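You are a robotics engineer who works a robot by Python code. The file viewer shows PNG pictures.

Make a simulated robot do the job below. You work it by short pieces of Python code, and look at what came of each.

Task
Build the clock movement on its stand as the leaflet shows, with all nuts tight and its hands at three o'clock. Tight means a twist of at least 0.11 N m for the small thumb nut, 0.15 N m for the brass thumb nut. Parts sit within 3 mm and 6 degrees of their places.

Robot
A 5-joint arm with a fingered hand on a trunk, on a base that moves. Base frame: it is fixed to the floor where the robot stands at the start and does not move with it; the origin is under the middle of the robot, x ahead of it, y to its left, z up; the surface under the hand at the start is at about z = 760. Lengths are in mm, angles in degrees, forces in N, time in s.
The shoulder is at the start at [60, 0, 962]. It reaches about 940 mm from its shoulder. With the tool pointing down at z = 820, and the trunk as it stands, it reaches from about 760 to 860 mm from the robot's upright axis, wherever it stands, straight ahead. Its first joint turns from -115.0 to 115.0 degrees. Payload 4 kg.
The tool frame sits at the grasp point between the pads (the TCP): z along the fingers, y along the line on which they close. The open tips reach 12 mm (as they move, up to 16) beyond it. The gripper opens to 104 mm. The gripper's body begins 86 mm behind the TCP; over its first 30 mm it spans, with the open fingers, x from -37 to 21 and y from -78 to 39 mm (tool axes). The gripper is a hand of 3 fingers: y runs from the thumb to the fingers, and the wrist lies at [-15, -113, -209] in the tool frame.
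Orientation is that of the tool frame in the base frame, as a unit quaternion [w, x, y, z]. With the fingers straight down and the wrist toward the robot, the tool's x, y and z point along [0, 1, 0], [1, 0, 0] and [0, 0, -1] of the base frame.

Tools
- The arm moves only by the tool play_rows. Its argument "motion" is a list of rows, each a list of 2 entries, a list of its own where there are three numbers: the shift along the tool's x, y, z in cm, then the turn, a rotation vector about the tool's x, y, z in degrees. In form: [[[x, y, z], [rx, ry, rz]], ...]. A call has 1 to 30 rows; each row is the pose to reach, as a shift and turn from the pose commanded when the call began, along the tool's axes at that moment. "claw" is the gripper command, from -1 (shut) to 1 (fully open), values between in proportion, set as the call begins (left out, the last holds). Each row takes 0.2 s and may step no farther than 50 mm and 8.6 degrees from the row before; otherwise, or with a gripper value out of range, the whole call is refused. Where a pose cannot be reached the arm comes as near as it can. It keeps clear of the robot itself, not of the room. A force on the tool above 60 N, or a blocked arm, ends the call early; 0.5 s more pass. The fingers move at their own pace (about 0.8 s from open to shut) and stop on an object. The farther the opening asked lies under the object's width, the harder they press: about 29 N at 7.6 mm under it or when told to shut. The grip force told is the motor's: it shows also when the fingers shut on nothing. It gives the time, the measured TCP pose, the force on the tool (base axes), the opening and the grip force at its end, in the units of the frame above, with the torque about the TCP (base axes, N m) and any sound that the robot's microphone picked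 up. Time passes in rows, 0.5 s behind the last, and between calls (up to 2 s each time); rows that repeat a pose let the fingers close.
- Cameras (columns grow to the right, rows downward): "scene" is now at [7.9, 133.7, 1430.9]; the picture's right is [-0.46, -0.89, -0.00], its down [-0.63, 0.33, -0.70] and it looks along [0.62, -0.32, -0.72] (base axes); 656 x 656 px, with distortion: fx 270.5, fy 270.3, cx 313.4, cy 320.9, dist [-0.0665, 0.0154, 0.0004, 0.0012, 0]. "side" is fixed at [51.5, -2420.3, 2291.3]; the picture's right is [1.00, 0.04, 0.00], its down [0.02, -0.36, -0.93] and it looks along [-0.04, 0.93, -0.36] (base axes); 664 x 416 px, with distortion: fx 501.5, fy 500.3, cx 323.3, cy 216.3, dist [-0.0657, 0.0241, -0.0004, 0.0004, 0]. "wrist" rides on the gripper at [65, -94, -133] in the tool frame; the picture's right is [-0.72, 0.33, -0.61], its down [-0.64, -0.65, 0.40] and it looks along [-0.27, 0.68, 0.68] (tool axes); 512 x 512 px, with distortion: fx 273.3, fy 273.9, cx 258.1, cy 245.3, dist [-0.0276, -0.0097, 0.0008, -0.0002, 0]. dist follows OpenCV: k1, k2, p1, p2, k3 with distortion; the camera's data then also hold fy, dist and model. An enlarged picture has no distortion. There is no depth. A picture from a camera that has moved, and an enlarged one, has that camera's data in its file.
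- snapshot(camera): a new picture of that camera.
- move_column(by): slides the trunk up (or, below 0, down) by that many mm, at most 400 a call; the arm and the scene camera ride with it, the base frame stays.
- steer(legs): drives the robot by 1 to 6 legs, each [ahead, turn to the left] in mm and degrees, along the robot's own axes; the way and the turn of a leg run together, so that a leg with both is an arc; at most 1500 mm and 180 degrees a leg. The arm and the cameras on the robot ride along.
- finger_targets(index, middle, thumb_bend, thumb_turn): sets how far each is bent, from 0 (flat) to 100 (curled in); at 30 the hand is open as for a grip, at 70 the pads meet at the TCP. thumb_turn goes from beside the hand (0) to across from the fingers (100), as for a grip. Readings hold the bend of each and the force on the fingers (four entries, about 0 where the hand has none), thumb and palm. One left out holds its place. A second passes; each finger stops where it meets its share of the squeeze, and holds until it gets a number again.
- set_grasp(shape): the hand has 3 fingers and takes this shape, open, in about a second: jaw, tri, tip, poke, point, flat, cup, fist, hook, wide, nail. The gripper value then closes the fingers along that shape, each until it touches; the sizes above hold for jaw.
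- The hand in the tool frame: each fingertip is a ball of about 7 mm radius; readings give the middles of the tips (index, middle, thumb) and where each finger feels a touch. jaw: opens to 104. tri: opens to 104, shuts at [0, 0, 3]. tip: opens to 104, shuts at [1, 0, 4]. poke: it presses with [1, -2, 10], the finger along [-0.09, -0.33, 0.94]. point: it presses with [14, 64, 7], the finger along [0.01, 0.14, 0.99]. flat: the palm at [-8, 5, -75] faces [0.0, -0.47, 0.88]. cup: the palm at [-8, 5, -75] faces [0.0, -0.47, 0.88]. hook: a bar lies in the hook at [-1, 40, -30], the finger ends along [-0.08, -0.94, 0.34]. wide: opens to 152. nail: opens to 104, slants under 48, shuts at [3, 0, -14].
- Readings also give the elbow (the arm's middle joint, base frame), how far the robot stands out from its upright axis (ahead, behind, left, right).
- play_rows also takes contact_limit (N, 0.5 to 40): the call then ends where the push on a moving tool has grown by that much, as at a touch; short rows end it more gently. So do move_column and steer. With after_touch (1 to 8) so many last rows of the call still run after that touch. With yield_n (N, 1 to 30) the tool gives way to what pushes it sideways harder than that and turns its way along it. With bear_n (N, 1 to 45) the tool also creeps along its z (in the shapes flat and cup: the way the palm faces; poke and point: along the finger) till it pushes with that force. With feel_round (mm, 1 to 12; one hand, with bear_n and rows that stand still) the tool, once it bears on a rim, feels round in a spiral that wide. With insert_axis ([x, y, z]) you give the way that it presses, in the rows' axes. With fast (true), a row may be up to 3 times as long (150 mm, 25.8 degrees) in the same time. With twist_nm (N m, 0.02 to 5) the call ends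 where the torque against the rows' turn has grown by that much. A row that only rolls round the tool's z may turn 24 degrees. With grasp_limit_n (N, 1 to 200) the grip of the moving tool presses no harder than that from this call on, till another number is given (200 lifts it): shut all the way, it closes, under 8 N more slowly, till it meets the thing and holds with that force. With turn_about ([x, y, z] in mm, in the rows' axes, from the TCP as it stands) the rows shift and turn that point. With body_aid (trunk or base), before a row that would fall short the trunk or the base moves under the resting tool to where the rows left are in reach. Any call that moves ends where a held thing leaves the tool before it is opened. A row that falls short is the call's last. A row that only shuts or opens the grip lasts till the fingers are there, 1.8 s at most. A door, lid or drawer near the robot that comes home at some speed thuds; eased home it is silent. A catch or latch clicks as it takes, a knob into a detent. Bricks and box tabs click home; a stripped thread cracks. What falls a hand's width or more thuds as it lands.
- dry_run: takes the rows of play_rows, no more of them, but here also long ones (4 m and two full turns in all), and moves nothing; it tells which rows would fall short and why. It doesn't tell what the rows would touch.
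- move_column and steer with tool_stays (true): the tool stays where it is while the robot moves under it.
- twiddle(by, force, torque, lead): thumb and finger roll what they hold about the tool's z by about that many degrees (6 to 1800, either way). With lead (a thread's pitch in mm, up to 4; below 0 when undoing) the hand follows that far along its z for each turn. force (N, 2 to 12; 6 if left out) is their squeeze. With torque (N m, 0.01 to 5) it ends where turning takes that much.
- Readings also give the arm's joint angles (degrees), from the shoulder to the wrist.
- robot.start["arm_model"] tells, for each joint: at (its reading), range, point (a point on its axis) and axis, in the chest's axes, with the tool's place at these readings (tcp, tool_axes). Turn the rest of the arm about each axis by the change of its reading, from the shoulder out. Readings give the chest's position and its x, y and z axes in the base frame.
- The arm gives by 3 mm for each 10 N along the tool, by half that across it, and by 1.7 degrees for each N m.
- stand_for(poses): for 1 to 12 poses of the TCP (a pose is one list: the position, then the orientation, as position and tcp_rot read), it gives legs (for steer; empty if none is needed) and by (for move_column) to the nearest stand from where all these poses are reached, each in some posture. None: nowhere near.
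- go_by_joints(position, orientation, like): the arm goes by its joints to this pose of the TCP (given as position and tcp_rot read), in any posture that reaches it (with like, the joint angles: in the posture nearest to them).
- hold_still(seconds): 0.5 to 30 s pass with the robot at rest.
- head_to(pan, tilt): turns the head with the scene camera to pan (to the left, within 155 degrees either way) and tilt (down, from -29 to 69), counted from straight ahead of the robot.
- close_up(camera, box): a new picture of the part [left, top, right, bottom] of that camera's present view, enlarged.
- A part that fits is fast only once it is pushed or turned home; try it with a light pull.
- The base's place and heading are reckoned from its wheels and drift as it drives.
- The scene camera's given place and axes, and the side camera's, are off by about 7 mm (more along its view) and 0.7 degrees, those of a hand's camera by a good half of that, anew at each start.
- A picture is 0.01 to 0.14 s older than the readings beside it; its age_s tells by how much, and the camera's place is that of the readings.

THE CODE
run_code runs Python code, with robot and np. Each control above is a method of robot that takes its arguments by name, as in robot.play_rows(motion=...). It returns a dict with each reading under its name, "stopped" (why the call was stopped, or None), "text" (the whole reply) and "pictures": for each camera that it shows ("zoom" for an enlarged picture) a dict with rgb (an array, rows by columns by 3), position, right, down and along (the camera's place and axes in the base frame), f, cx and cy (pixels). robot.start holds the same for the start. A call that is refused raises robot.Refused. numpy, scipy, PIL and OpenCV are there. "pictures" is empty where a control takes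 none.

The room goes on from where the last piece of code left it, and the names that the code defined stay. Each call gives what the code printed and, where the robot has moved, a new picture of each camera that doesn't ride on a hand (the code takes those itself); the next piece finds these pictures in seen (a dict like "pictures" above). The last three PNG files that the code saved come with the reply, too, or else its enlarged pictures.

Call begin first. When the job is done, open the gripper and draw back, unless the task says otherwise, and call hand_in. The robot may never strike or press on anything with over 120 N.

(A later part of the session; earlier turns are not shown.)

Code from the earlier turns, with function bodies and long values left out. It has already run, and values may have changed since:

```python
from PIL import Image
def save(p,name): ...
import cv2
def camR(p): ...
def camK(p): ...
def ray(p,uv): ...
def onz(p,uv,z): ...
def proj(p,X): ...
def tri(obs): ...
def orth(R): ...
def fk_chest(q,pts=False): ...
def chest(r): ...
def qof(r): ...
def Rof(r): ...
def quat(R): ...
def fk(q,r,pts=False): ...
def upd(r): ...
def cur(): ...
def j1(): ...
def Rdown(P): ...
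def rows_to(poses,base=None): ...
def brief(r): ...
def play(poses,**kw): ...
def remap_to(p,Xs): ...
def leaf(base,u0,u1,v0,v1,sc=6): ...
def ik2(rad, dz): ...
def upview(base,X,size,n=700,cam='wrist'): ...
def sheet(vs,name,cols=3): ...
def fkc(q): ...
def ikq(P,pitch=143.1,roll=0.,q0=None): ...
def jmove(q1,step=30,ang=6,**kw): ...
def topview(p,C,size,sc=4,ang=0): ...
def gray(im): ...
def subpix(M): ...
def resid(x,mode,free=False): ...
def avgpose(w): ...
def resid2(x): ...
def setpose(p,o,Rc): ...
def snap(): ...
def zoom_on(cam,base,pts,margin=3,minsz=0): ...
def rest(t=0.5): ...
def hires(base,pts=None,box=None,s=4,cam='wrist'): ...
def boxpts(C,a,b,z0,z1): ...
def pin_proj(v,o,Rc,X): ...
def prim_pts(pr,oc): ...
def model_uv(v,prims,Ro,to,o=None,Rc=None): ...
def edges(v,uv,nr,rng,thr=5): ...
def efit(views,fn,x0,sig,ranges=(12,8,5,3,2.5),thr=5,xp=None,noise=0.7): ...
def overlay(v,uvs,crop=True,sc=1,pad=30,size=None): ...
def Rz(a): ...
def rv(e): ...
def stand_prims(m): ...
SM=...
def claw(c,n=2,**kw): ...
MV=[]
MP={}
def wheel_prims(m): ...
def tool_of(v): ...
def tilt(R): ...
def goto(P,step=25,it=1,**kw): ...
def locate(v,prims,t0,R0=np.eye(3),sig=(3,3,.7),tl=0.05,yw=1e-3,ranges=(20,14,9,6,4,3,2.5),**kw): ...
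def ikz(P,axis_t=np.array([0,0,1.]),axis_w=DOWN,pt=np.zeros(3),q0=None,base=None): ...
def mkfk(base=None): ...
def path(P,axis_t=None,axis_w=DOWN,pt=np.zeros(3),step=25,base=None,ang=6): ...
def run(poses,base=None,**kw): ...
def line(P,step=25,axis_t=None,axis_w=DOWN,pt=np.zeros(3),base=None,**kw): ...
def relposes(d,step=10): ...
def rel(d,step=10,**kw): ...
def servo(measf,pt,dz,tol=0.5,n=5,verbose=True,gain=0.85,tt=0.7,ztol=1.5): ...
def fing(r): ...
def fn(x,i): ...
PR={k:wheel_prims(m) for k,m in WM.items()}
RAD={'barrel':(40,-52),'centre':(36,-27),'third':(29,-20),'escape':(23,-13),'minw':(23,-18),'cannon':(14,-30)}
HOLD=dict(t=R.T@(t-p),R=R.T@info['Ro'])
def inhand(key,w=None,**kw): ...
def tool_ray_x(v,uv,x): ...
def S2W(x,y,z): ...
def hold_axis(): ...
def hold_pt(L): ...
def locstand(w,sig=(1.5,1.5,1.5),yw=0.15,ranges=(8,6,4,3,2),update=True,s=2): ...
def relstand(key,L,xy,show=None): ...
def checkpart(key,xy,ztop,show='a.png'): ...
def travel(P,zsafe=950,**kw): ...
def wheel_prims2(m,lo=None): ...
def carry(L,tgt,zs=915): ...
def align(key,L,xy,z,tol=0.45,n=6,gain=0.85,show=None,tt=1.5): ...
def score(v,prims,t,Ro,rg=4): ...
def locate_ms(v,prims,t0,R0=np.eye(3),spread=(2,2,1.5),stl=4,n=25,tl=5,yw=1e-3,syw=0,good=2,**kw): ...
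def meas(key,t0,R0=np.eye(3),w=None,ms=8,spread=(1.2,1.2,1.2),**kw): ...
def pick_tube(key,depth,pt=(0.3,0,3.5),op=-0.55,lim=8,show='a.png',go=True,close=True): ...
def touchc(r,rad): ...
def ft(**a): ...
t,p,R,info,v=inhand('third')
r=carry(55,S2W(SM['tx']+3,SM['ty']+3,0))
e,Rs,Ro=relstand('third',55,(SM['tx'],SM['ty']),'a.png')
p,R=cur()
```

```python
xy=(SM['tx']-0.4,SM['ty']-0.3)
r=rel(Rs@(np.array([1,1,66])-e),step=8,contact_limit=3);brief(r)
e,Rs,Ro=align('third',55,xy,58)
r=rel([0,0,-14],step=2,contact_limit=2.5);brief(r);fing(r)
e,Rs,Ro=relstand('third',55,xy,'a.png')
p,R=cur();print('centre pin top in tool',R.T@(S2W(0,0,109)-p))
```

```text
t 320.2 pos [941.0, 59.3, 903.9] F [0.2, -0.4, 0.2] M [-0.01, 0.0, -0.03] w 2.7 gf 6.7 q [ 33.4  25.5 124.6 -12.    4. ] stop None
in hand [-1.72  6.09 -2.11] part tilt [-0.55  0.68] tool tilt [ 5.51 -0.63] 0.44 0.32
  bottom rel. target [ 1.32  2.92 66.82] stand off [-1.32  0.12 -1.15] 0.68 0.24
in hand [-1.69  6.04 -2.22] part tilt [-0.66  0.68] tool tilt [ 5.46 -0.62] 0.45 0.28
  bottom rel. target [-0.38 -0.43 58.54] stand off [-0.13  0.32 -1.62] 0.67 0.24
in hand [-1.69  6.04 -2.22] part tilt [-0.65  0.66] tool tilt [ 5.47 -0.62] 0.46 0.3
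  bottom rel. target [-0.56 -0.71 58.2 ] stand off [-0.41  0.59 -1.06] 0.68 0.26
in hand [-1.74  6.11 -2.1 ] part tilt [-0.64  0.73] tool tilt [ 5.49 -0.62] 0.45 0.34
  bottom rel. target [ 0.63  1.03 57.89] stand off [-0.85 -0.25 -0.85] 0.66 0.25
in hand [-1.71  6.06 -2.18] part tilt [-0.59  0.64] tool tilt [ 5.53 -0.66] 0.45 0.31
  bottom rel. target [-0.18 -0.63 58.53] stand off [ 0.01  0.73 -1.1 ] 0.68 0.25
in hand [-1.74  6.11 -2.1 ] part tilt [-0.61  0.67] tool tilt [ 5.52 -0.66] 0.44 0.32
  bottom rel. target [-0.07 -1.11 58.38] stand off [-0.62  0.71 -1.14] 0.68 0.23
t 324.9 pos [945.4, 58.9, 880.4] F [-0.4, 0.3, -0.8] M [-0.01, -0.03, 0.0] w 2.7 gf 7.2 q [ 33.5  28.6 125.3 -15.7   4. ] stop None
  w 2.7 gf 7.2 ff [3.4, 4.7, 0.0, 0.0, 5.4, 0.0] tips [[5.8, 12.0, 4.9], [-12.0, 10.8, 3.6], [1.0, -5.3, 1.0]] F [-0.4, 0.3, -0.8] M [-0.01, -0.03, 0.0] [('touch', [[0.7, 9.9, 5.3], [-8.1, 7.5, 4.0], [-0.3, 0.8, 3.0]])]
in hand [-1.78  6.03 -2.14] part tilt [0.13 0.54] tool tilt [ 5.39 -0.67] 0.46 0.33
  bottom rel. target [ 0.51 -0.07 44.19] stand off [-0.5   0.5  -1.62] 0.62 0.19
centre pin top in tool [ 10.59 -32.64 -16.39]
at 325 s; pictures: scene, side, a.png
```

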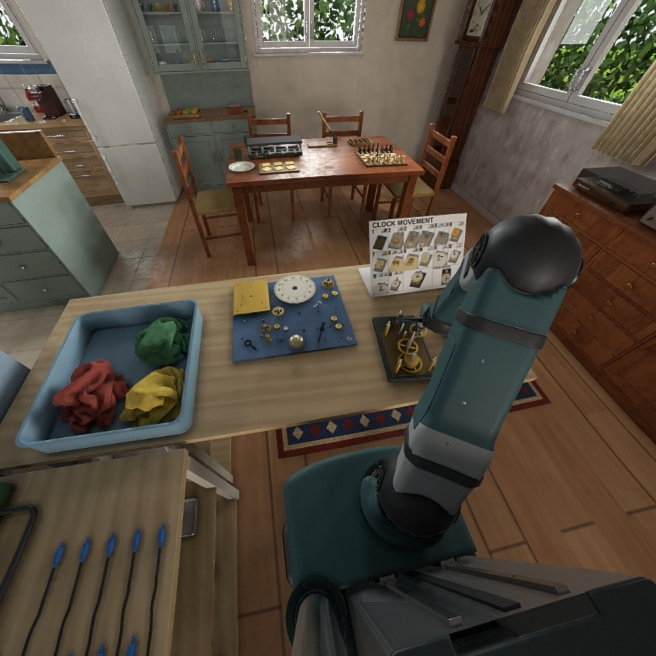

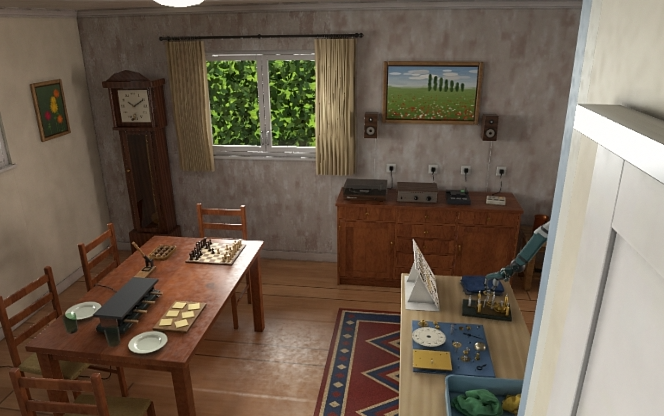

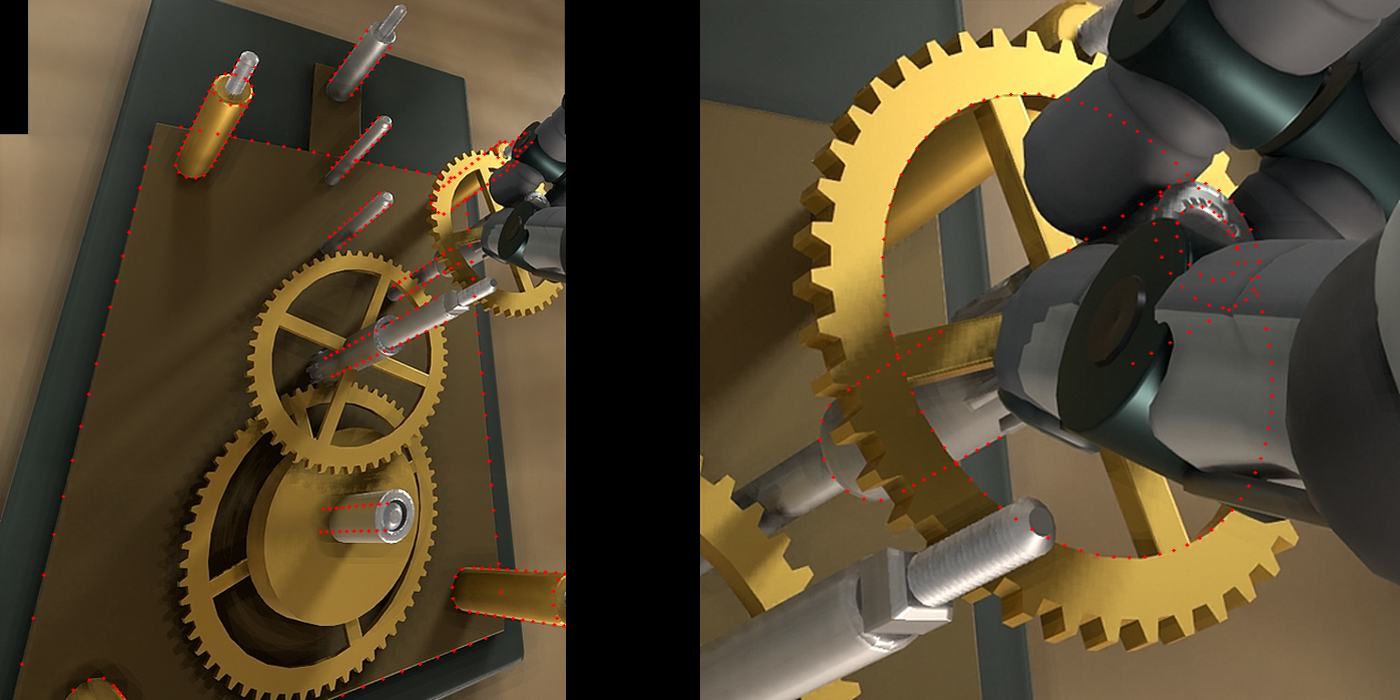

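```python
r=rel([0,0,-22],step=2,contact_limit=2.5);brief(r);fing(r)
e,Rs,Ro=relstand('third',55,xy,'a.png')
p,R=cur();print('centre pin top in tool',R.T@(S2W(0,0,109)-p))
save(robot.close_up(camera='wrist',box=[180,220,380,420])['pictures']['zoom'],'b.png')
```

```text
t 327.4 pos [943.8, 57.9, 860.9] F [-0.7, 0.7, -0.1] M [-0.08, 0.01, 0.01] w 2.7 gf 7.8 q [ 33.4  32.  124.7 -18.6   4. ] stop None
  w 2.7 gf 7.8 ff [3.3, 4.9, 0.1, 0.0, 7.1, 0.0] tips [[5.8, 12.0, 4.9], [-12.0, 10.8, 3.6], [1.0, -5.3, 1.0]] F [-0.7, 0.7, -0.1] M [-0.08, 0.01, 0.01] [('touch', [[1.1, 9.7, 4.8], [-8.1, 8.9, 4.1], [-0.8, 1.5, 2.4]])]
in hand [-1.77  6.23 -2.07] part tilt [-0.94  1.11] tool tilt [ 5.46 -0.61] 0.41 0.29
  bottom rel. target [-0.06 -0.03 23.3 ] stand off [-0.86  0.1  -0.47] 0.57 0.29
centre pin top in tool [  9.69 -31.71 -35.96]
at 327 s; pictures: scene, side, a.png, b.png
```

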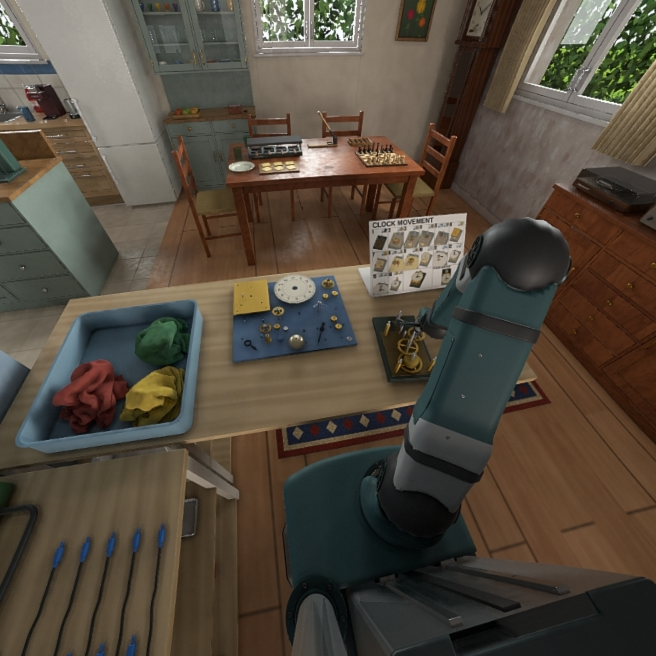

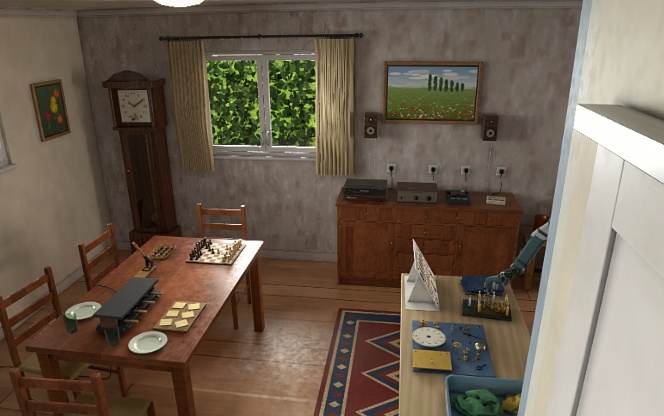

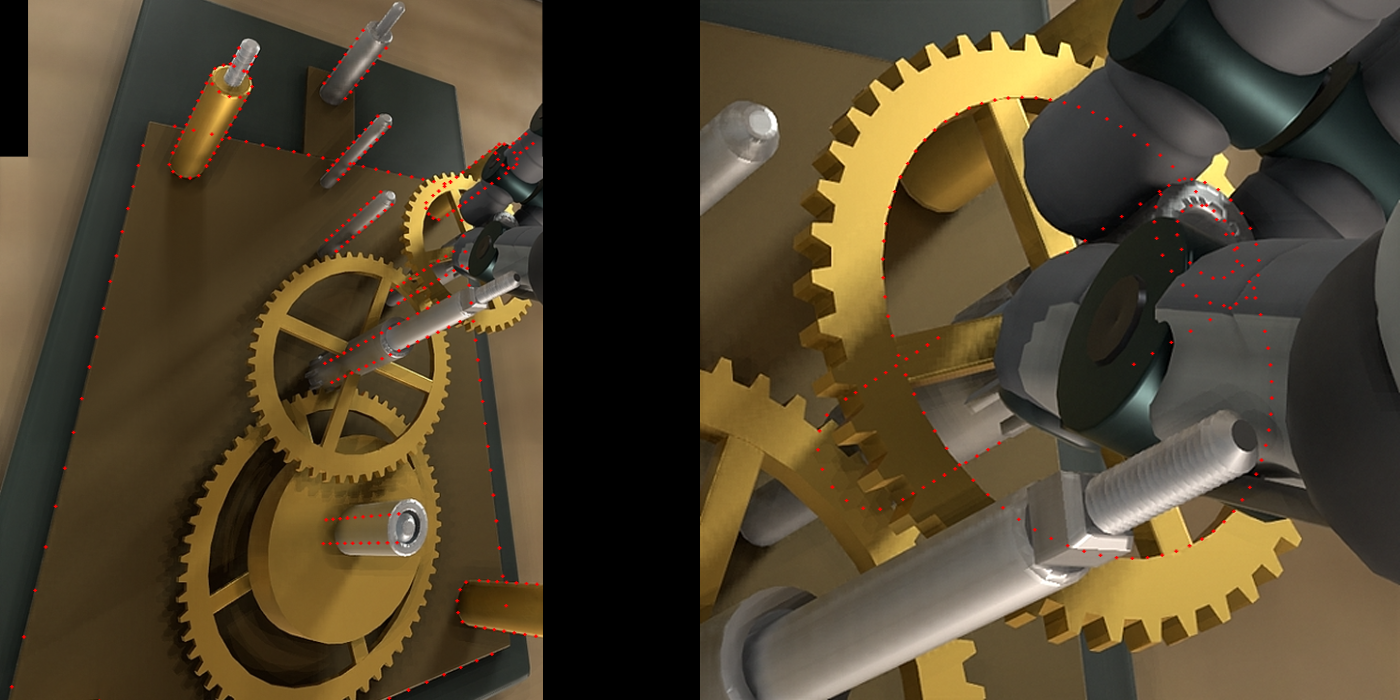

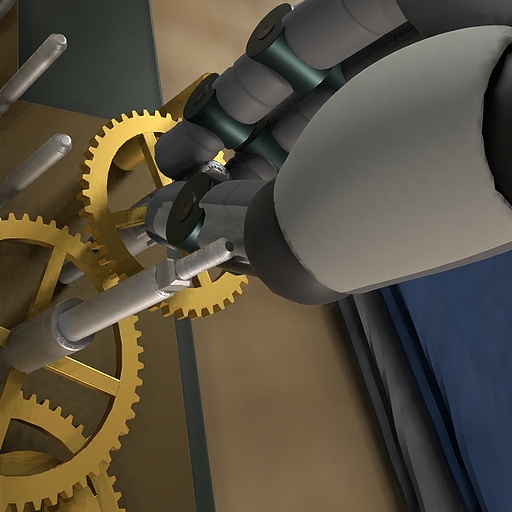

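```python
r=rel([-0.3,0,1.5],step=1.5);fing(r)
r=ft(thumb_bend=69.5)
r=ft(index=65,middle=65)
r=rel([-3,2,25],step=4,contact_limit=3);brief(r)
r=rel([0,0,50],step=10);r=line(cur()[0]+[30,0,5])
checkpart('third',(SM['tx'],SM['ty']),55)
```

```text
w 2.7 gf 5.5 ff [2.1, 3.3, 0.1, 0.1, 5.1, 0.0] tips [[6.4, 10.0, 4.2], [-12.0, 9.5, 3.8], [-0.3, -5.9, 1.9]] F [-0.3, 1.4, -0.4] M [-0.08, -0.06, 0.02] [('touch', [[1.0, 8.7, 3.3], [-8.3, 8.2, 3.8], [-2.9, 0.4, 3.0]])]
{'thumb_bend': 69.5} [68.0, 67.0, 71.0, 100.0]
  w 1.7 gf 2.8 ff [0.1, 0.1, 0.0, 0.0, 5.4, 0.0] tips [[6.4, 10.0, 4.2], [-13.0, 11.5, 4.4], [0.9, -6.1, 2.8]] F [-0.4, 5.9, 1.9] M [-0.22, -0.08, 0.14] [('touch', [None, None, [6.5, -30.1, -35.3]])]
{'index': 65, 'middle': 65} [65.0, 65.0, 72.0, 100.0]
  w 4.5 gf 1.1 ff [0.0, 0.0, 0.0, 0.0, 2.8, 0.1] tips [[5.7, 13.0, 3.7], [-11.1, 13.1, 3.7], [3.1, -6.0, 2.8]] F [-1.6, 1.9, 2.2] M [-0.1, -0.08, 0.01] [('touch', [None, None, [6.8, -30.9, -34.7]])]
t 332.0 pos [940.4, 60.2, 886.2] F [-0.3, 0.3, -0.4] M [-0.01, -0.01, -0.02] w 6.2 gf 0.0 q [ 33.5  28.3 124.4 -14.7   4. ] stop None
third top rel. [ 0.27 -0.17 -0.46] tilt [-0.08  0.1 ] 0.77 stand [ 1.03 -0.11 -0.96] 0.82
at 334 s; pictures: scene, side, a.png
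```

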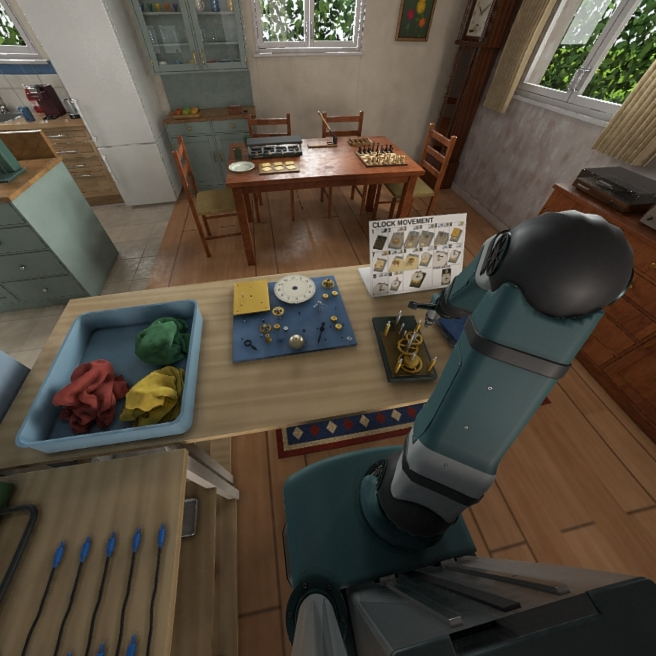

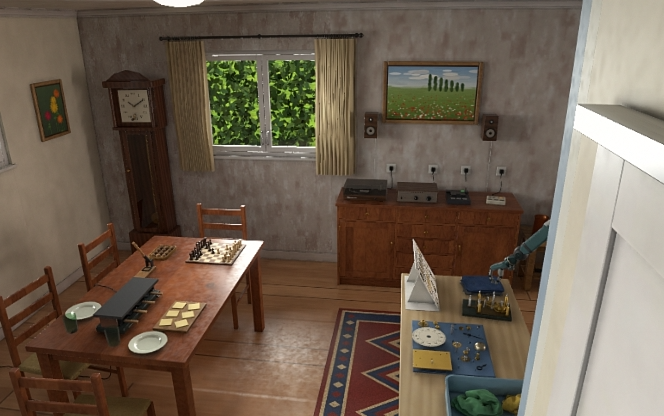

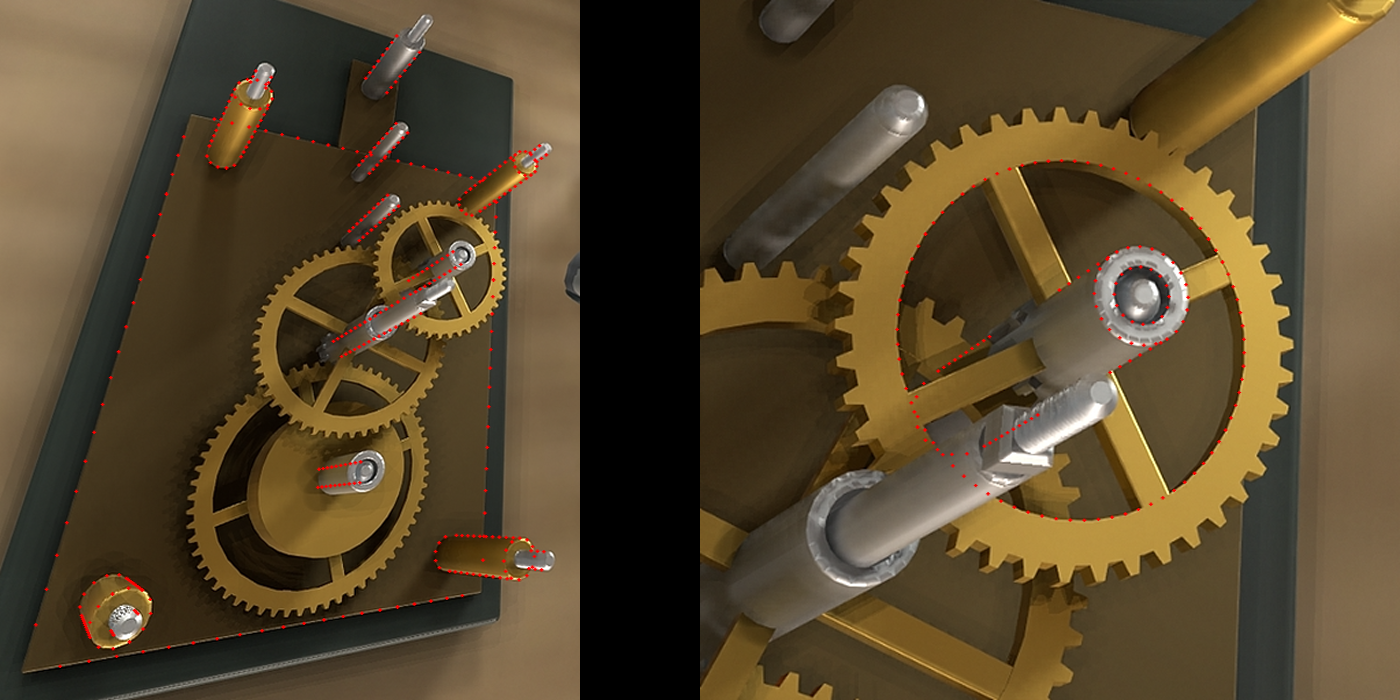

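```python
r=line([900,-200,960],step=30)
r=upd(robot.set_grasp(shape='wide'));print(r['bend']);fing(r)
for c in[0.8,0.5]: r=claw(c,3);print(c,r['bend']);fing(r)
ims=[]
for b in[20,15,10,5,0]:
    r=ft(index=b,middle=b,thumb_bend=b,thumb_turn=100)
ims.append(snap()['rgb']);ims.append(cv2.resize(robot.close_up(camera='scene',box=[270,220,420,370])['pictures']['zoom']['rgb'],(512,512)))
for tt in[90,80]: r=ft(thumb_turn=tt)
r=ft(thumb_turn=100,thumb_bend=30,index=30,middle=30)
for b in[80,90,100]: r=ft(thumb_bend=b)
r=ft(thumb_bend=30)
for b in[75,80,90,100]: r=ft(index=b,middle=b)
sheet(ims,'a.png',2)
```

```text
[18.0, 18.0, 0.0, 100.0]
  w 144.8 gf 0.1 ff [0.1, 0.0, 0.0, 0.0, 0.0, 0.0] tips [[6.1, 77.5, -10.6], [-11.3, 80.8, -11.2], [0.7, -80.5, -11.5]] F [-0.5, -0.5, 0.4] M [-0.01, -0.01, 0.0] []
0.8 [20.0, 21.0, 0.0, 100.0]
  w 137.1 gf 0.0 ff [0.0, 0.0, 0.0, 0.0, 0.0, 0.0] tips [[5.4, 74.7, -9.0], [-11.4, 75.4, -7.3], [-0.5, -76.1, -8.1]] F [0.0, 0.2, 0.4] M [-0.04, -0.01, -0.03] []
0.5 [28.0, 27.0, 15.0, 97.0]
  w 114.1 gf 0.1 ff [0.1, 0.1, 0.1, 0.0, 0.1, 0.0] tips [[5.7, 62.7, 0.0], [-10.9, 64.7, 0.9], [0.4, -64.5, -0.9]] F [0.3, -0.4, -0.1] M [-0.01, -0.01, 0.01] []
{'index': 20, 'middle': 20, 'thumb_bend': 20, 'thumb_turn': 100} [20.0, 22.0, 27.0, 96.0]
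  w 124.3 gf 0.1 ff [0.0, 0.1, 0.0, 0.1, 0.0, 0.0] tips [[7.8, 72.5, -2.7], [-11.1, 72.9, 0.6], [1.1, -66.7, -1.1]] F [0.5, -0.8, 1.1] M [-0.02, 0.01, 0.02] []
{'index': 15, 'middle': 15, 'thumb_bend': 15, 'thumb_turn': 100} [17.0, 15.0, 18.0, 97.0]
  w 132.7 gf 0.1 ff [0.1, 0.0, 0.0, 0.0, 0.0, 0.0] tips [[8.6, 76.1, -6.0], [-11.2, 85.9, -3.1], [1.0, -71.4, -2.9]] F [0.2, 0.4, -0.4] M [-0.02, 0.03, 0.02] []
{'index': 10, 'middle': 10, 'thumb_bend': 10, 'thumb_turn': 100} [16.0, 10.0, 11.0, 96.0]
  w 138.6 gf 0.0 ff [0.1, 0.0, 0.0, 0.1, 0.1, 0.1] tips [[8.2, 78.3, -6.6], [-10.5, 93.3, -7.0], [1.2, -74.8, -4.9]] F [0.0, -0.4, -0.7] M [-0.01, 0.02, -0.01] []
{'index': 5, 'middle': 5, 'thumb_bend': 5, 'thumb_turn': 100} [16.0, 5.0, 9.0, 97.0]
  w 139.1 gf 0.1 ff [0.1, 0.0, 0.0, 0.0, 0.1, 0.0] tips [[9.0, 77.1, -5.9], [-11.1, 98.4, -13.1], [0.1, -76.0, -6.6]] F [-0.1, -0.5, -0.4] M [0.0, 0.01, 0.01] []
{'index': 0, 'middle': 0, 'thumb_bend': 0, 'thumb_turn': 100} [17.0, 2.0, 11.0, 95.0]
  w 135.4 gf 0.0 ff [0.0, 0.0, 0.0, 0.0, 0.1, 0.1] tips [[8.8, 75.5, -6.0], [-11.4, 103.7, -18.0], [3.4, -74.1, -5.5]] F [-1.0, 0.0, 0.1] M [-0.03, -0.02, -0.01] []
{'thumb_turn': 90} [16.0, 2.0, 9.0, 90.0]
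  w 140.3 gf 0.0 ff [0.0, 0.0, 0.1, 0.0, 0.1, 0.1] tips [[9.5, 76.4, -6.8], [-11.4, 103.7, -18.0], [17.5, -78.8, -9.1]] F [0.0, 0.4, 1.0] M [0.03, 0.0, 0.0] []
{'thumb_turn': 80} [10.0, 2.0, 4.0, 81.0]
  w 150.5 gf 0.0 ff [0.1, 0.1, 0.1, 0.0, 0.0, 0.0] tips [[10.3, 84.7, -13.3], [-11.4, 103.7, -18.0], [26.3, -80.6, -9.4]] F [-0.7, -0.1, -0.2] M [-0.07, 0.01, 0.0] []
{'thumb_turn': 100, 'thumb_bend': 30, 'index': 30, 'middle': 30} [15.0, 15.0, 34.0, 96.0]
  w 124.4 gf 0.0 ff [0.1, 0.0, 0.1, 0.0, 0.1, 0.0] tips [[7.8, 78.6, -7.8], [-10.8, 84.0, -2.1], [5.7, -60.4, 2.8]] F [0.0, 0.1, -0.3] M [-0.02, 0.04, -0.05] []
{'thumb_bend': 80} [28.0, 25.0, 67.0, 100.0]
  w 73.0 gf 0.0 ff [0.0, 0.0, 0.0, 0.1, 0.0, 0.1] tips [[6.2, 61.6, 0.2], [-11.1, 66.4, 3.8], [-3.0, -26.7, 5.9]] F [0.9, -0.7, -1.1] M [0.04, 0.02, 0.0] []
{'thumb_bend': 90} [34.0, 30.0, 87.0, 100.0]
  w 24.5 gf 0.0 ff [0.1, 0.0, 0.0, 0.0, 0.1, 0.0] tips [[5.8, 53.7, 4.0], [-11.2, 60.0, 3.4], [5.0, 17.1, -8.0]] F [0.6, 0.4, -0.1] M [0.01, 0.0, 0.02] []
{'thumb_bend': 100} [34.0, 30.0, 100.0, 71.0]
  w 22.0 gf 0.1 ff [0.1, 0.0, 0.0, 0.0, 0.0, 0.0] tips [[5.8, 53.7, 4.0], [-11.3, 59.4, 3.8], [12.7, 23.5, -14.9]] F [-0.6, -0.1, -0.2] M [-0.03, 0.0, -0.01] []
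{'thumb_bend': 30} [34.0, 30.0, 83.0, 72.0]
  w 42.3 gf 0.1 ff [0.1, 0.0, 0.0, 0.0, 0.0, 0.0] tips [[5.8, 53.7, 4.0], [-11.3, 59.4, 3.8], [22.1, -0.1, 0.4]] F [-0.4, -0.7, 0.4] M [-0.01, -0.02, 0.01] []
{'index': 75, 'middle': 75} [44.0, 45.0, 33.0, 97.0]
  w 61.7 gf 0.1 ff [0.0, 0.1, 0.0, 0.0, 0.0, 0.0] tips [[9.7, 34.0, 8.3], [-12.7, 38.0, 4.6], [3.6, -42.4, 5.8]] F [0.0, 0.1, 0.6] M [0.02, 0.01, 0.02] []
{'index': 80, 'middle': 80} [62.0, 66.0, 33.0, 97.0]
  w 56.7 gf 0.0 ff [0.1, 0.0, 0.0, 0.0, 0.1, 0.0] tips [[7.2, 12.2, 6.3], [-10.5, 15.6, -0.1], [-0.3, -58.7, 2.4]] F [0.3, 0.4, -1.1] M [-0.03, 0.02, -0.01] []
{'index': 90, 'middle': 90} [71.0, 77.0, 30.0, 97.0]
  w 47.5 gf 0.0 ff [0.1, 0.0, 0.0, 0.1, 0.1, 0.1] tips [[7.9, 2.8, 2.8], [-10.0, -2.8, -12.3], [-0.3, -58.7, 2.4]] F [0.3, -0.2, -0.4] M [-0.01, 0.0, 0.01] []
{'index': 100, 'middle': 100} [74.0, 85.0, 33.0, 97.0]
  w 40.3 gf 0.1 ff [0.0, 0.0, 0.0, 0.0, 0.0, 0.1] tips [[5.6, -5.0, -1.3], [-10.0, -15.9, -28.3], [-0.3, -58.7, 2.4]] F [0.3, -0.4, 0.4] M [0.01, 0.0, 0.0] []
at 362 s; pictures: scene, side, a.png
```

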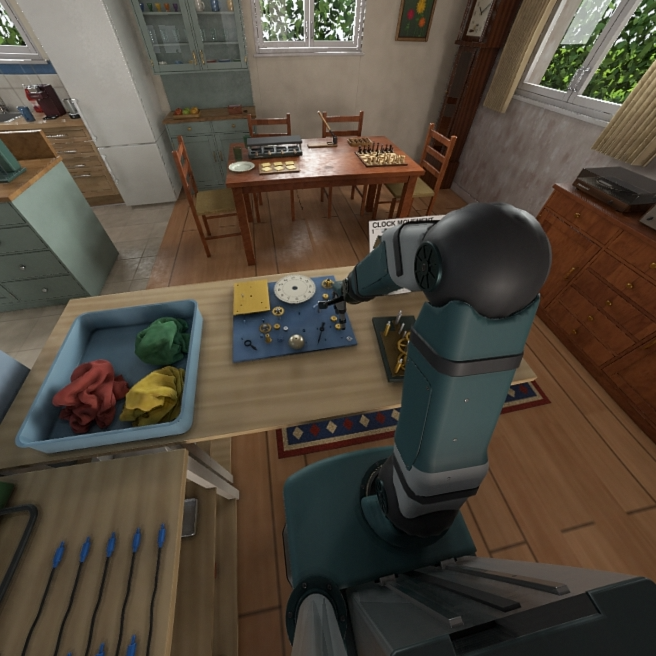

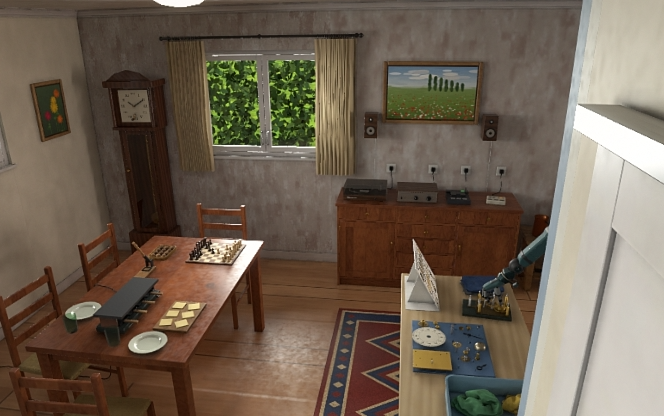

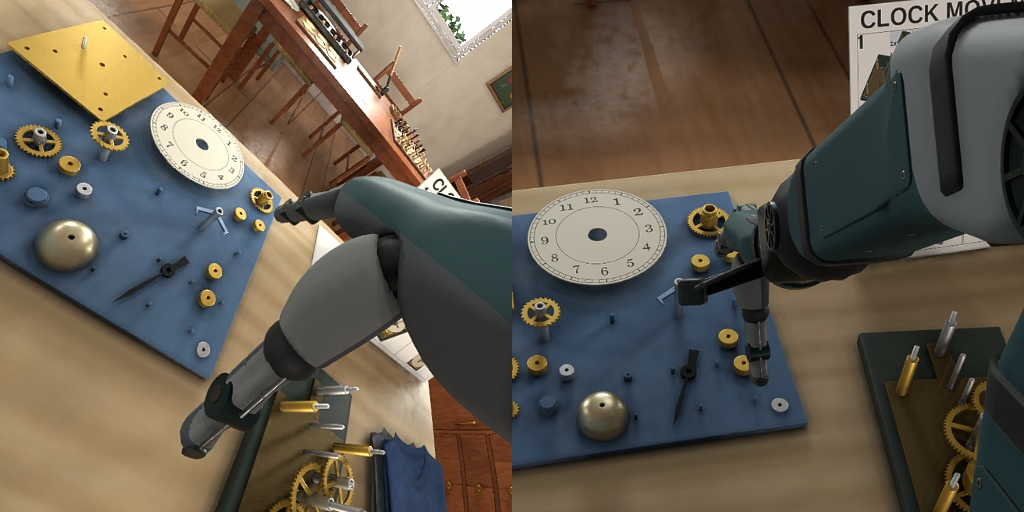

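```python
def ftw(wait=2,**a):
    r=upd(robot.finger_targets(**a));r=rest(wait);T=np.array(r['fingertips']);print(a,r['bend'],r['fingertips'],'d_i %.1f d_m %.1f'%(np.linalg.norm(T[0]-T[2]),np.linalg.norm(T[1]-T[2])));return r
r=ftw(5,index=0,middle=0,thumb_bend=0,thumb_turn=100)
r=rest(3);print(r['bend'],r['fingertips'])
i1=snap()['rgb']
for tt in[85,70,50,25,0]: r=ftw(thumb_turn=tt)
r=ftw(4,thumb_turn=100,index=5,middle=5,thumb_bend=5)
r=ftw(2,index=10,middle=10,thumb_bend=10)
r=ftw(2,index=15,middle=15,thumb_bend=15)
r=ftw(2,index=20,middle=20,thumb_bend=20)
Image.fromarray(i1).save('a.png')
```

```text
{'index': 0, 'middle': 0, 'thumb_bend': 0, 'thumb_turn': 100} [22.0, 17.0, 8.0, 94.0] [[9.3, 70.3, -2.5], [-10.7, 81.2, -2.2], [3.9, -76.0, -4.9]] d_i 146.4 d_m 157.9
[19.0, 0.0, 7.0, 94.0] [[9.7, 73.4, -4.3], [-10.9, 105.8, -19.2], [2.9, -76.4, -6.3]]
{'thumb_turn': 85} [18.0, 0.0, 5.0, 81.0] [[8.7, 74.5, -4.0], [-10.9, 105.8, -19.2], [23.4, -78.7, -7.8]] d_i 154.0 d_m 188.0
{'thumb_turn': 70} [7.0, 0.0, 9.0, 66.0] [[10.8, 89.1, -17.1], [-10.9, 105.8, -19.2], [45.7, -76.7, -15.1]] d_i 169.4 d_m 191.1
{'thumb_turn': 50} [0.0, 0.0, 4.0, 50.0] [[11.9, 97.2, -23.7], [-10.9, 105.8, -19.2], [71.2, -74.2, -31.1]] d_i 181.5 d_m 198.2
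{'thumb_turn': 25} [0.0, 0.0, 7.0, 31.0] [[11.8, 98.4, -27.8], [-10.9, 105.8, -19.2], [90.3, -61.8, -49.0]] d_i 179.7 d_m 198.0
{'thumb_turn': 0} [0.0, 0.0, 4.0, 14.0] [[12.6, 98.5, -28.5], [-10.9, 105.8, -19.2], [101.1, -53.6, -69.9]] d_i 180.8 d_m 201.3
{'thumb_turn': 100, 'index': 5, 'middle': 5, 'thumb_bend': 5} [5.0, 5.0, 11.0, 88.0] [[10.2, 91.2, -18.4], [-11.0, 100.3, -12.6], [17.2, -76.7, -7.9]] d_i 168.4 d_m 179.3
{'index': 10, 'middle': 10, 'thumb_bend': 10} [10.0, 10.0, 17.0, 95.0] [[10.3, 85.5, -12.5], [-12.2, 92.3, -8.4], [0.6, -73.3, -3.4]] d_i 159.4 d_m 166.2
{'index': 15, 'middle': 15, 'thumb_bend': 15} [16.0, 15.0, 14.0, 100.0] [[7.5, 75.3, -5.6], [-11.2, 85.3, -3.1], [4.3, -70.5, -2.5]] d_i 145.9 d_m 156.6
{'index': 20, 'middle': 20, 'thumb_bend': 20} [21.0, 20.0, 15.0, 98.0] [[7.7, 72.6, -3.5], [-10.5, 76.1, -0.4], [1.6, -66.2, -0.6]] d_i 139.0 d_m 142.8
at 403 s; pictures: scene, side, a.png
```

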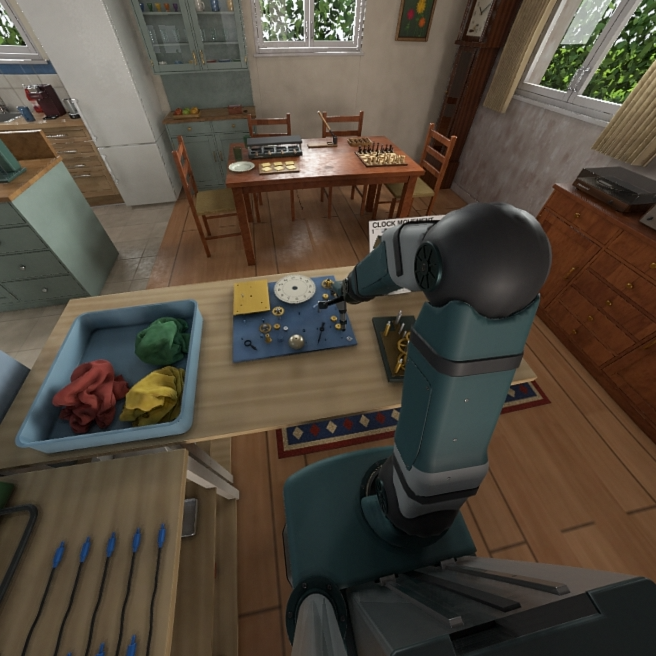

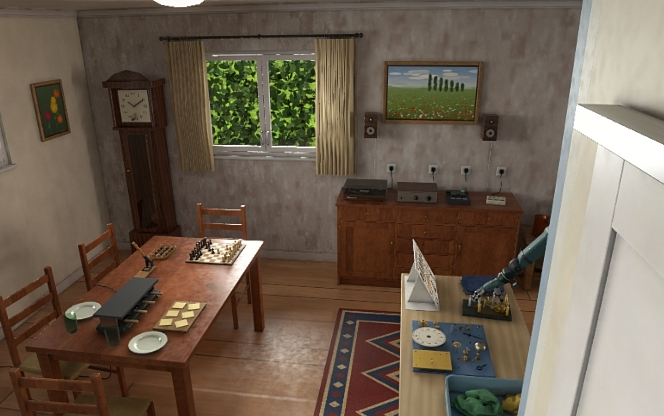

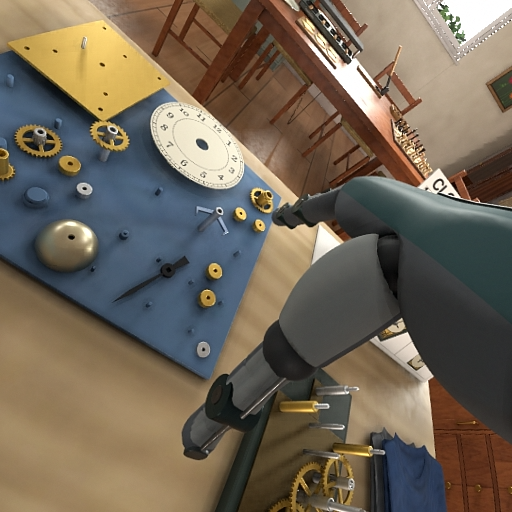

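```python
r=upd(robot.set_grasp(shape='jaw'));r=claw(-0.6,5);r=ftw(1,index=64,middle=64,thumb_bend=63,thumb_turn=100)
for k,v_ in {'eL':{0:(537,743),2:(351,654)},'tL':{0:(533,781),2:(349,692)},'tR':{0:(647,851),2:(496,777)}}.items(): print(k,tri([(MV[i],uv) for i,uv in v_.items()])[0]-MP['anchor'])
def anchor_prims(m):
    ex,ey,zt,wd=m;P=[('circ',0,0,0,5.77,24),('circ',0,0,0,3.38,16),('cyl',0,0,5.77,-53,-14,12),('cyl',0,0,5.77,-8,-1.5,4),('near',0,0,-54.7,5.75,8)]
    for s in(-1,1):
        e=np.array([s*ex,ey,zt]);d=np.array([s*ex,ey,0])/np.hypot(ex,ey);n=np.array([-d[1],d[0],0])
        for q in(-1,1): P+=[('line',d*7+[0,0,zt]+q*wd*n,e-d*4+q*wd*n,8)]
    return P
V=[MV[0],MV[2]]
def fn(x,i): return model_uv(V[i],anchor_prims([x[4],-12.,x[5],x[6]]),Rz(x[3]),x[:3],V[i]['position']+x[7+3*i:10+3*i])
x,info=efit(V,fn,np.r_[MP['anchor'],90,26,-9.3,2,np.zeros(6)],np.r_[1,1,1,3,2,1,.5,np.full(6,.4)],ranges=(6,5,4,3,2.5));print(x[:7],info['inl'])
PR['anchor']=anchor_prims([x[4],-12.,x[5],x[6]]);RAD['anchor']=(32,-20);MP['anchor']=x[:3];AY=x[3]
sheet([overlay(V[i],fn(x,i)[0],size=600) for i in(0,1)],'a.png',2)
```

```text
{'index': 64, 'middle': 64, 'thumb_bend': 63, 'thumb_turn': 100} [65.0, 64.0, 61.0, 100.0] [[5.6, 13.7, 3.8], [-11.2, 14.9, 3.5], [-0.9, -18.5, 3.4]] d_i 32.9 d_m 35.0
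eL [ 11.44 -27.73  -9.42]
tL [ 21.84 -21.59 -13.09]
tR [ 20.58  21.46 -11.54]
[ 724.33 -227.03  822.12   90.36   25.31   -9.      2.85] 0.7
at 408 s; pictures: scene, side, a.png
```

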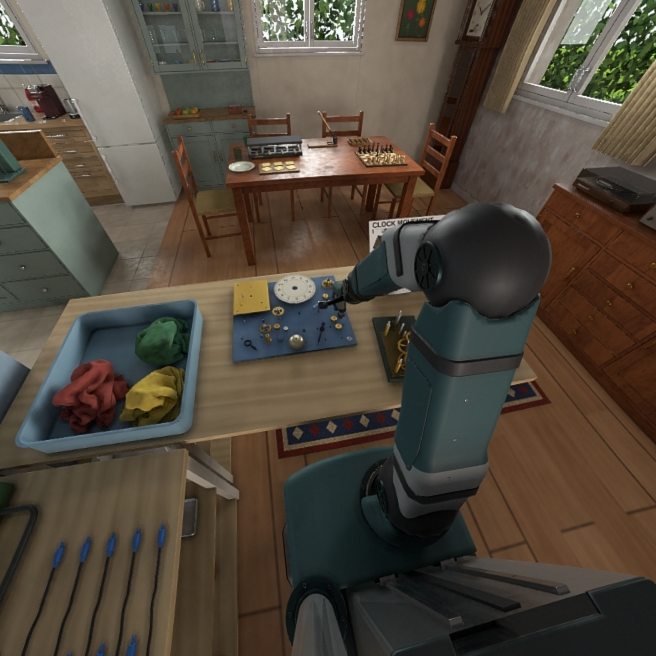

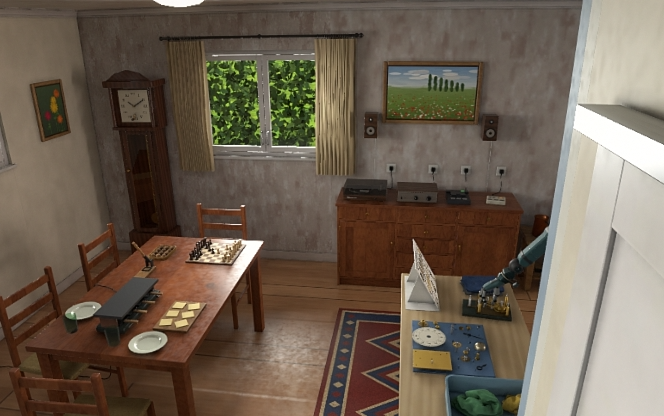

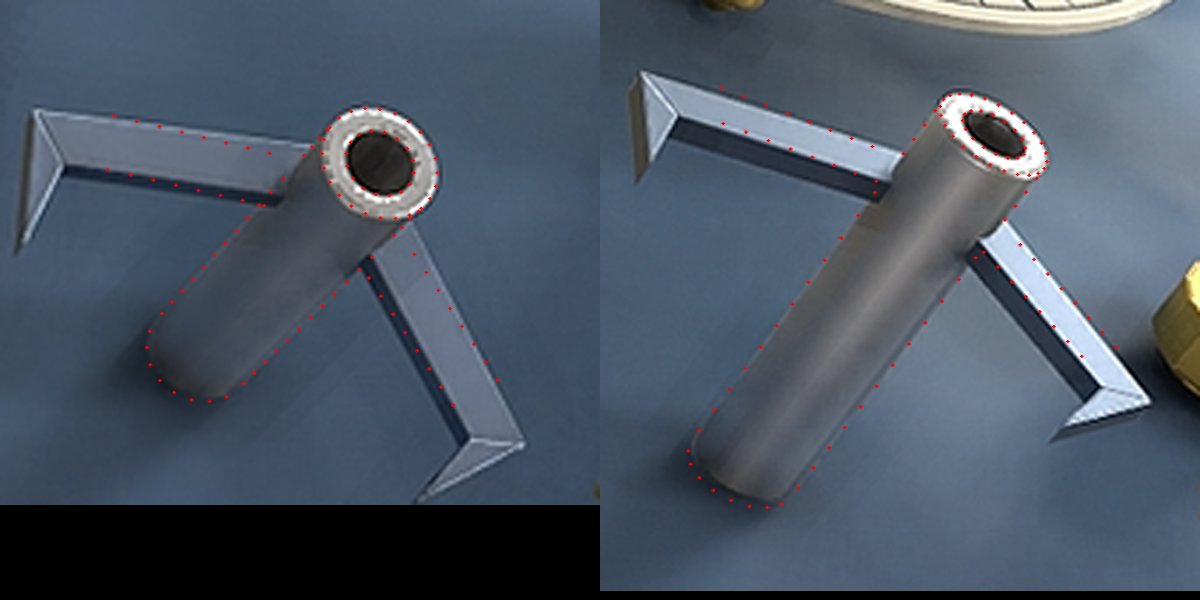

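```python
def anchor_prims(m):
    th,o1,o2,zt,rt=m;P=[('circ',0,0,0,rt,24),('circ',0,0,0,3.38,16),('cyl',0,0,rt,-53,-16,12),('cyl',0,0,rt,-8,-1.5,4),('near',0,0,-54.7,rt,8)]
    for s in(-1,1):
        d=np.array([s*np.cos(np.radians(th)),-np.sin(np.radians(th)),0]);n=np.array([s*np.sin(np.radians(th)),np.cos(np.radians(th)),0]);z=np.array([0,0,zt])
        P+=[('line',d*8+z+o1*n,d*29+z+o1*n,10),('line',d*7+z+o2*n,d*25+z+o2*n,8)]
        P+=[('line',[s*27.7,-11.5,zt],[s*21.6,-20.5,zt],5)]
    return P
def fn(x,i): return model_uv(V[i],anchor_prims(x[4:9]),Rz(x[3]),x[:3],V[i]['position']+x[9+3*i:12+3*i])
x,info=efit(V,fn,np.r_[724.9,-226.7,822.1,90.3,27,2.4,-2,-9.4,5.45,np.zeros(6)],np.r_[1,1,1,3,4,1,1,1,.5,np.full(6,.4)],ranges=(4,4,3,3,2.5));print(x[:9],info['inl'])
PR['anchor']=anchor_prims(x[4:9]);MP['anchor']=x[:3];AY=x[3]
sheet([overlay(V[i],fn(x,i)[0],size=500) for i in(0,1)],'b.png',2)
def pick_tube(key,depth,pt=(-2.3,2.8,3.5),show='a.png',go=True,R0=np.eye(3),yw=1e-3,hover=12):
    pt=np.array(pt);t0=MP[key]
    if go: travel(t0+[0,0,22])
    t,p,R,info,v=servo(lambda:meas(key,t0,R0,sig=(3,3,3),yw=yw),pt,hover,tol=0.7)
    dz=(t[2]-depth+1)-(p+R@pt)[2];r=rel([0,0,dz],step=5,contact_limit=3)
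    t,p,R,info,v=servo(lambda:meas(key,t0,R0,sig=(2,2,2),tl=0.5,yw=yw),pt,-depth,tol=0.55,n=4,tt=2,ztol=0.9)
    HOLD.update(t=R.T@(t-p),R=R.T@info['Ro']);print(HOLD['t'])
    Image.fromarray(overlay(v,info['uv'],crop=False)).save(show)
pick_tube('anchor',5.5,pt=(-2.3,3.2,3.5),R0=Rz(AY),yw=2)
```

```text
[ 725.03 -227.03  822.83   90.46   31.31    5.37   -0.07   -9.94    5.65] 0.86
 err [ 6.15 -4.72 -4.87] tilt [ 0.14 -0.1 ] 0.54
 err [ 0.99  0.12 -0.71] tilt [ 0.12 -0.19] 0.56
 err [0.03 0.62 0.06] tilt [ 0.17 -0.08] 0.54
 err [ 0.17  0.57 -0.76] tilt [ 0.15 -0.13] 0.59
 err [-0.09  0.39 -0.54] tilt [ 0.16 -0.11] 0.63
[-2.7   3.3  -1.46]
at 414 s; pictures: scene, side, b.png, a.png
```

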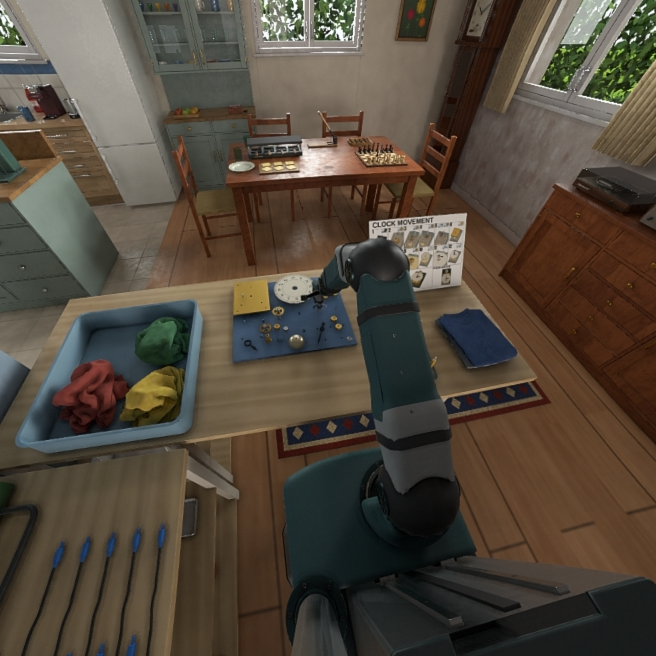

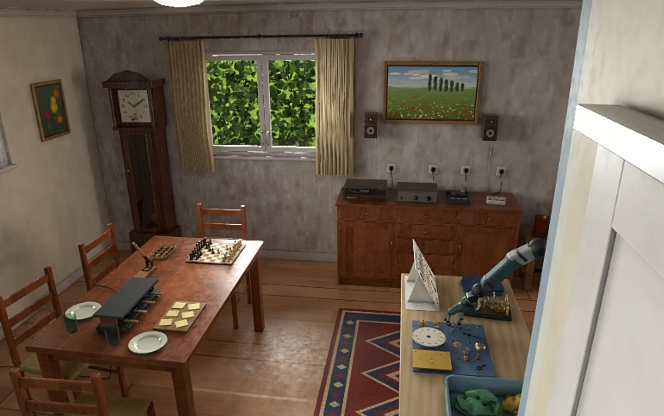

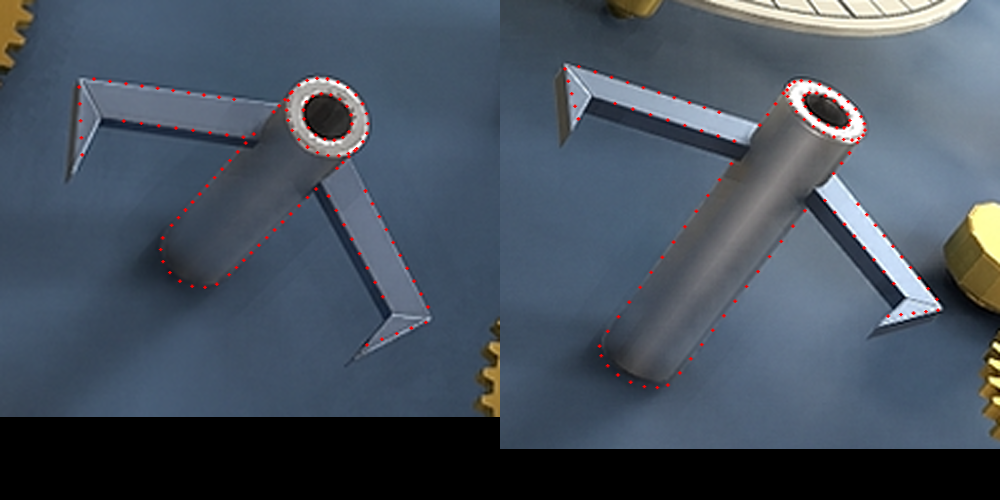

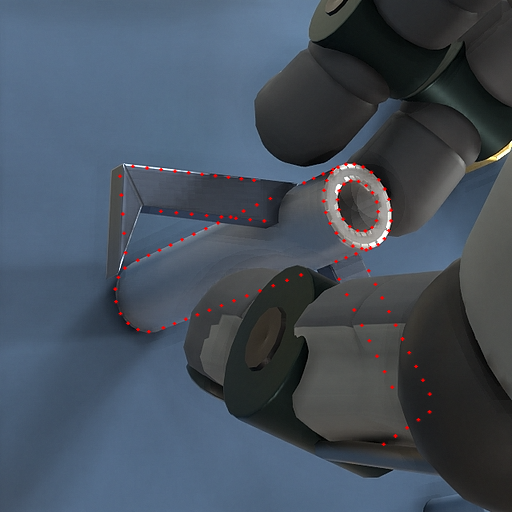

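```python
def yaw_of(R): return float(np.degrees(np.arctan2(R[1,0],R[0,0])))
r=ft(index=68.5,middle=68,thumb_bend=69)
r=ft(thumb_bend=72)
HOLD['t']=HOLD['t']+[0.6,1.5,0]
t,p,R,info,v=inhand('anchor',yw=8,syw=5,ms=16,sig=(1.5,1.5,0.7));print(yaw_of(info['Ro']));i1=overlay(v,info['uv'],crop=False)
r=rel([0,0,25],step=4);fing(r)
t,p,R,info,v=inhand('anchor',yw=8,syw=5,ms=16,sig=(1.5,1.5,0.7));print(yaw_of(info['Ro']));sheet([i1,overlay(v,info['uv'],crop=False)],'a.png',2)
```

```text
{'index': 68.5, 'middle': 68, 'thumb_bend': 69} [68.0, 68.0, 69.0, 100.0]
  w 4.9 gf 3.0 ff [0.5, 2.3, 0.0, 0.0, 2.7, 0.0] tips [[5.6, 10.7, 4.0], [-10.6, 10.2, 4.0], [0.1, -8.7, 3.6]] F [0.0, -0.1, -0.4] M [-0.03, 0.03, -0.03] [('touch', [[1.0, 6.9, 3.9], [-7.7, 5.4, 4.4], [-2.7, -4.4, 3.6]])]
{'thumb_bend': 72} [65.0, 66.0, 70.0, 100.0]
  w 3.5 gf 6.4 ff [1.7, 5.0, 0.0, 0.0, 4.9, 0.1] tips [[5.3, 12.7, 5.1], [-10.3, 12.2, 4.5], [0.4, -6.5, 2.9]] F [-1.1, -0.4, 0.1] M [-0.02, -0.02, 0.0] [('touch', [[1.1, 9.4, 5.2], [-7.6, 8.2, 4.8], [-2.3, -1.6, 2.6]])]
in hand [-0.85  2.43 -3.16] part tilt [ 1.19 -1.42] tool tilt [ 0.17 -0.11] 0.45 0.37
86.38363549045117
  w 3.5 gf 6.2 ff [1.5, 5.2, 0.0, 0.1, 5.2, 0.1] tips [[5.3, 12.7, 5.1], [-10.3, 12.2, 4.5], [0.4, -6.5, 2.9]] F [0.1, 0.6, 0.2] M [0.01, -0.01, 0.01] [('touch', [[1.2, 8.5, 5.4], [-7.6, 9.2, 4.0], [-1.6, 0.0, 2.8]])]
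in hand [-1.41  3.72 -2.02] part tilt [-1.52 -1.11] tool tilt [ 0.15 -0.13] 0.44 0.35
85.46736996425821
at 418 s; pictures: scene, side, a.png
```

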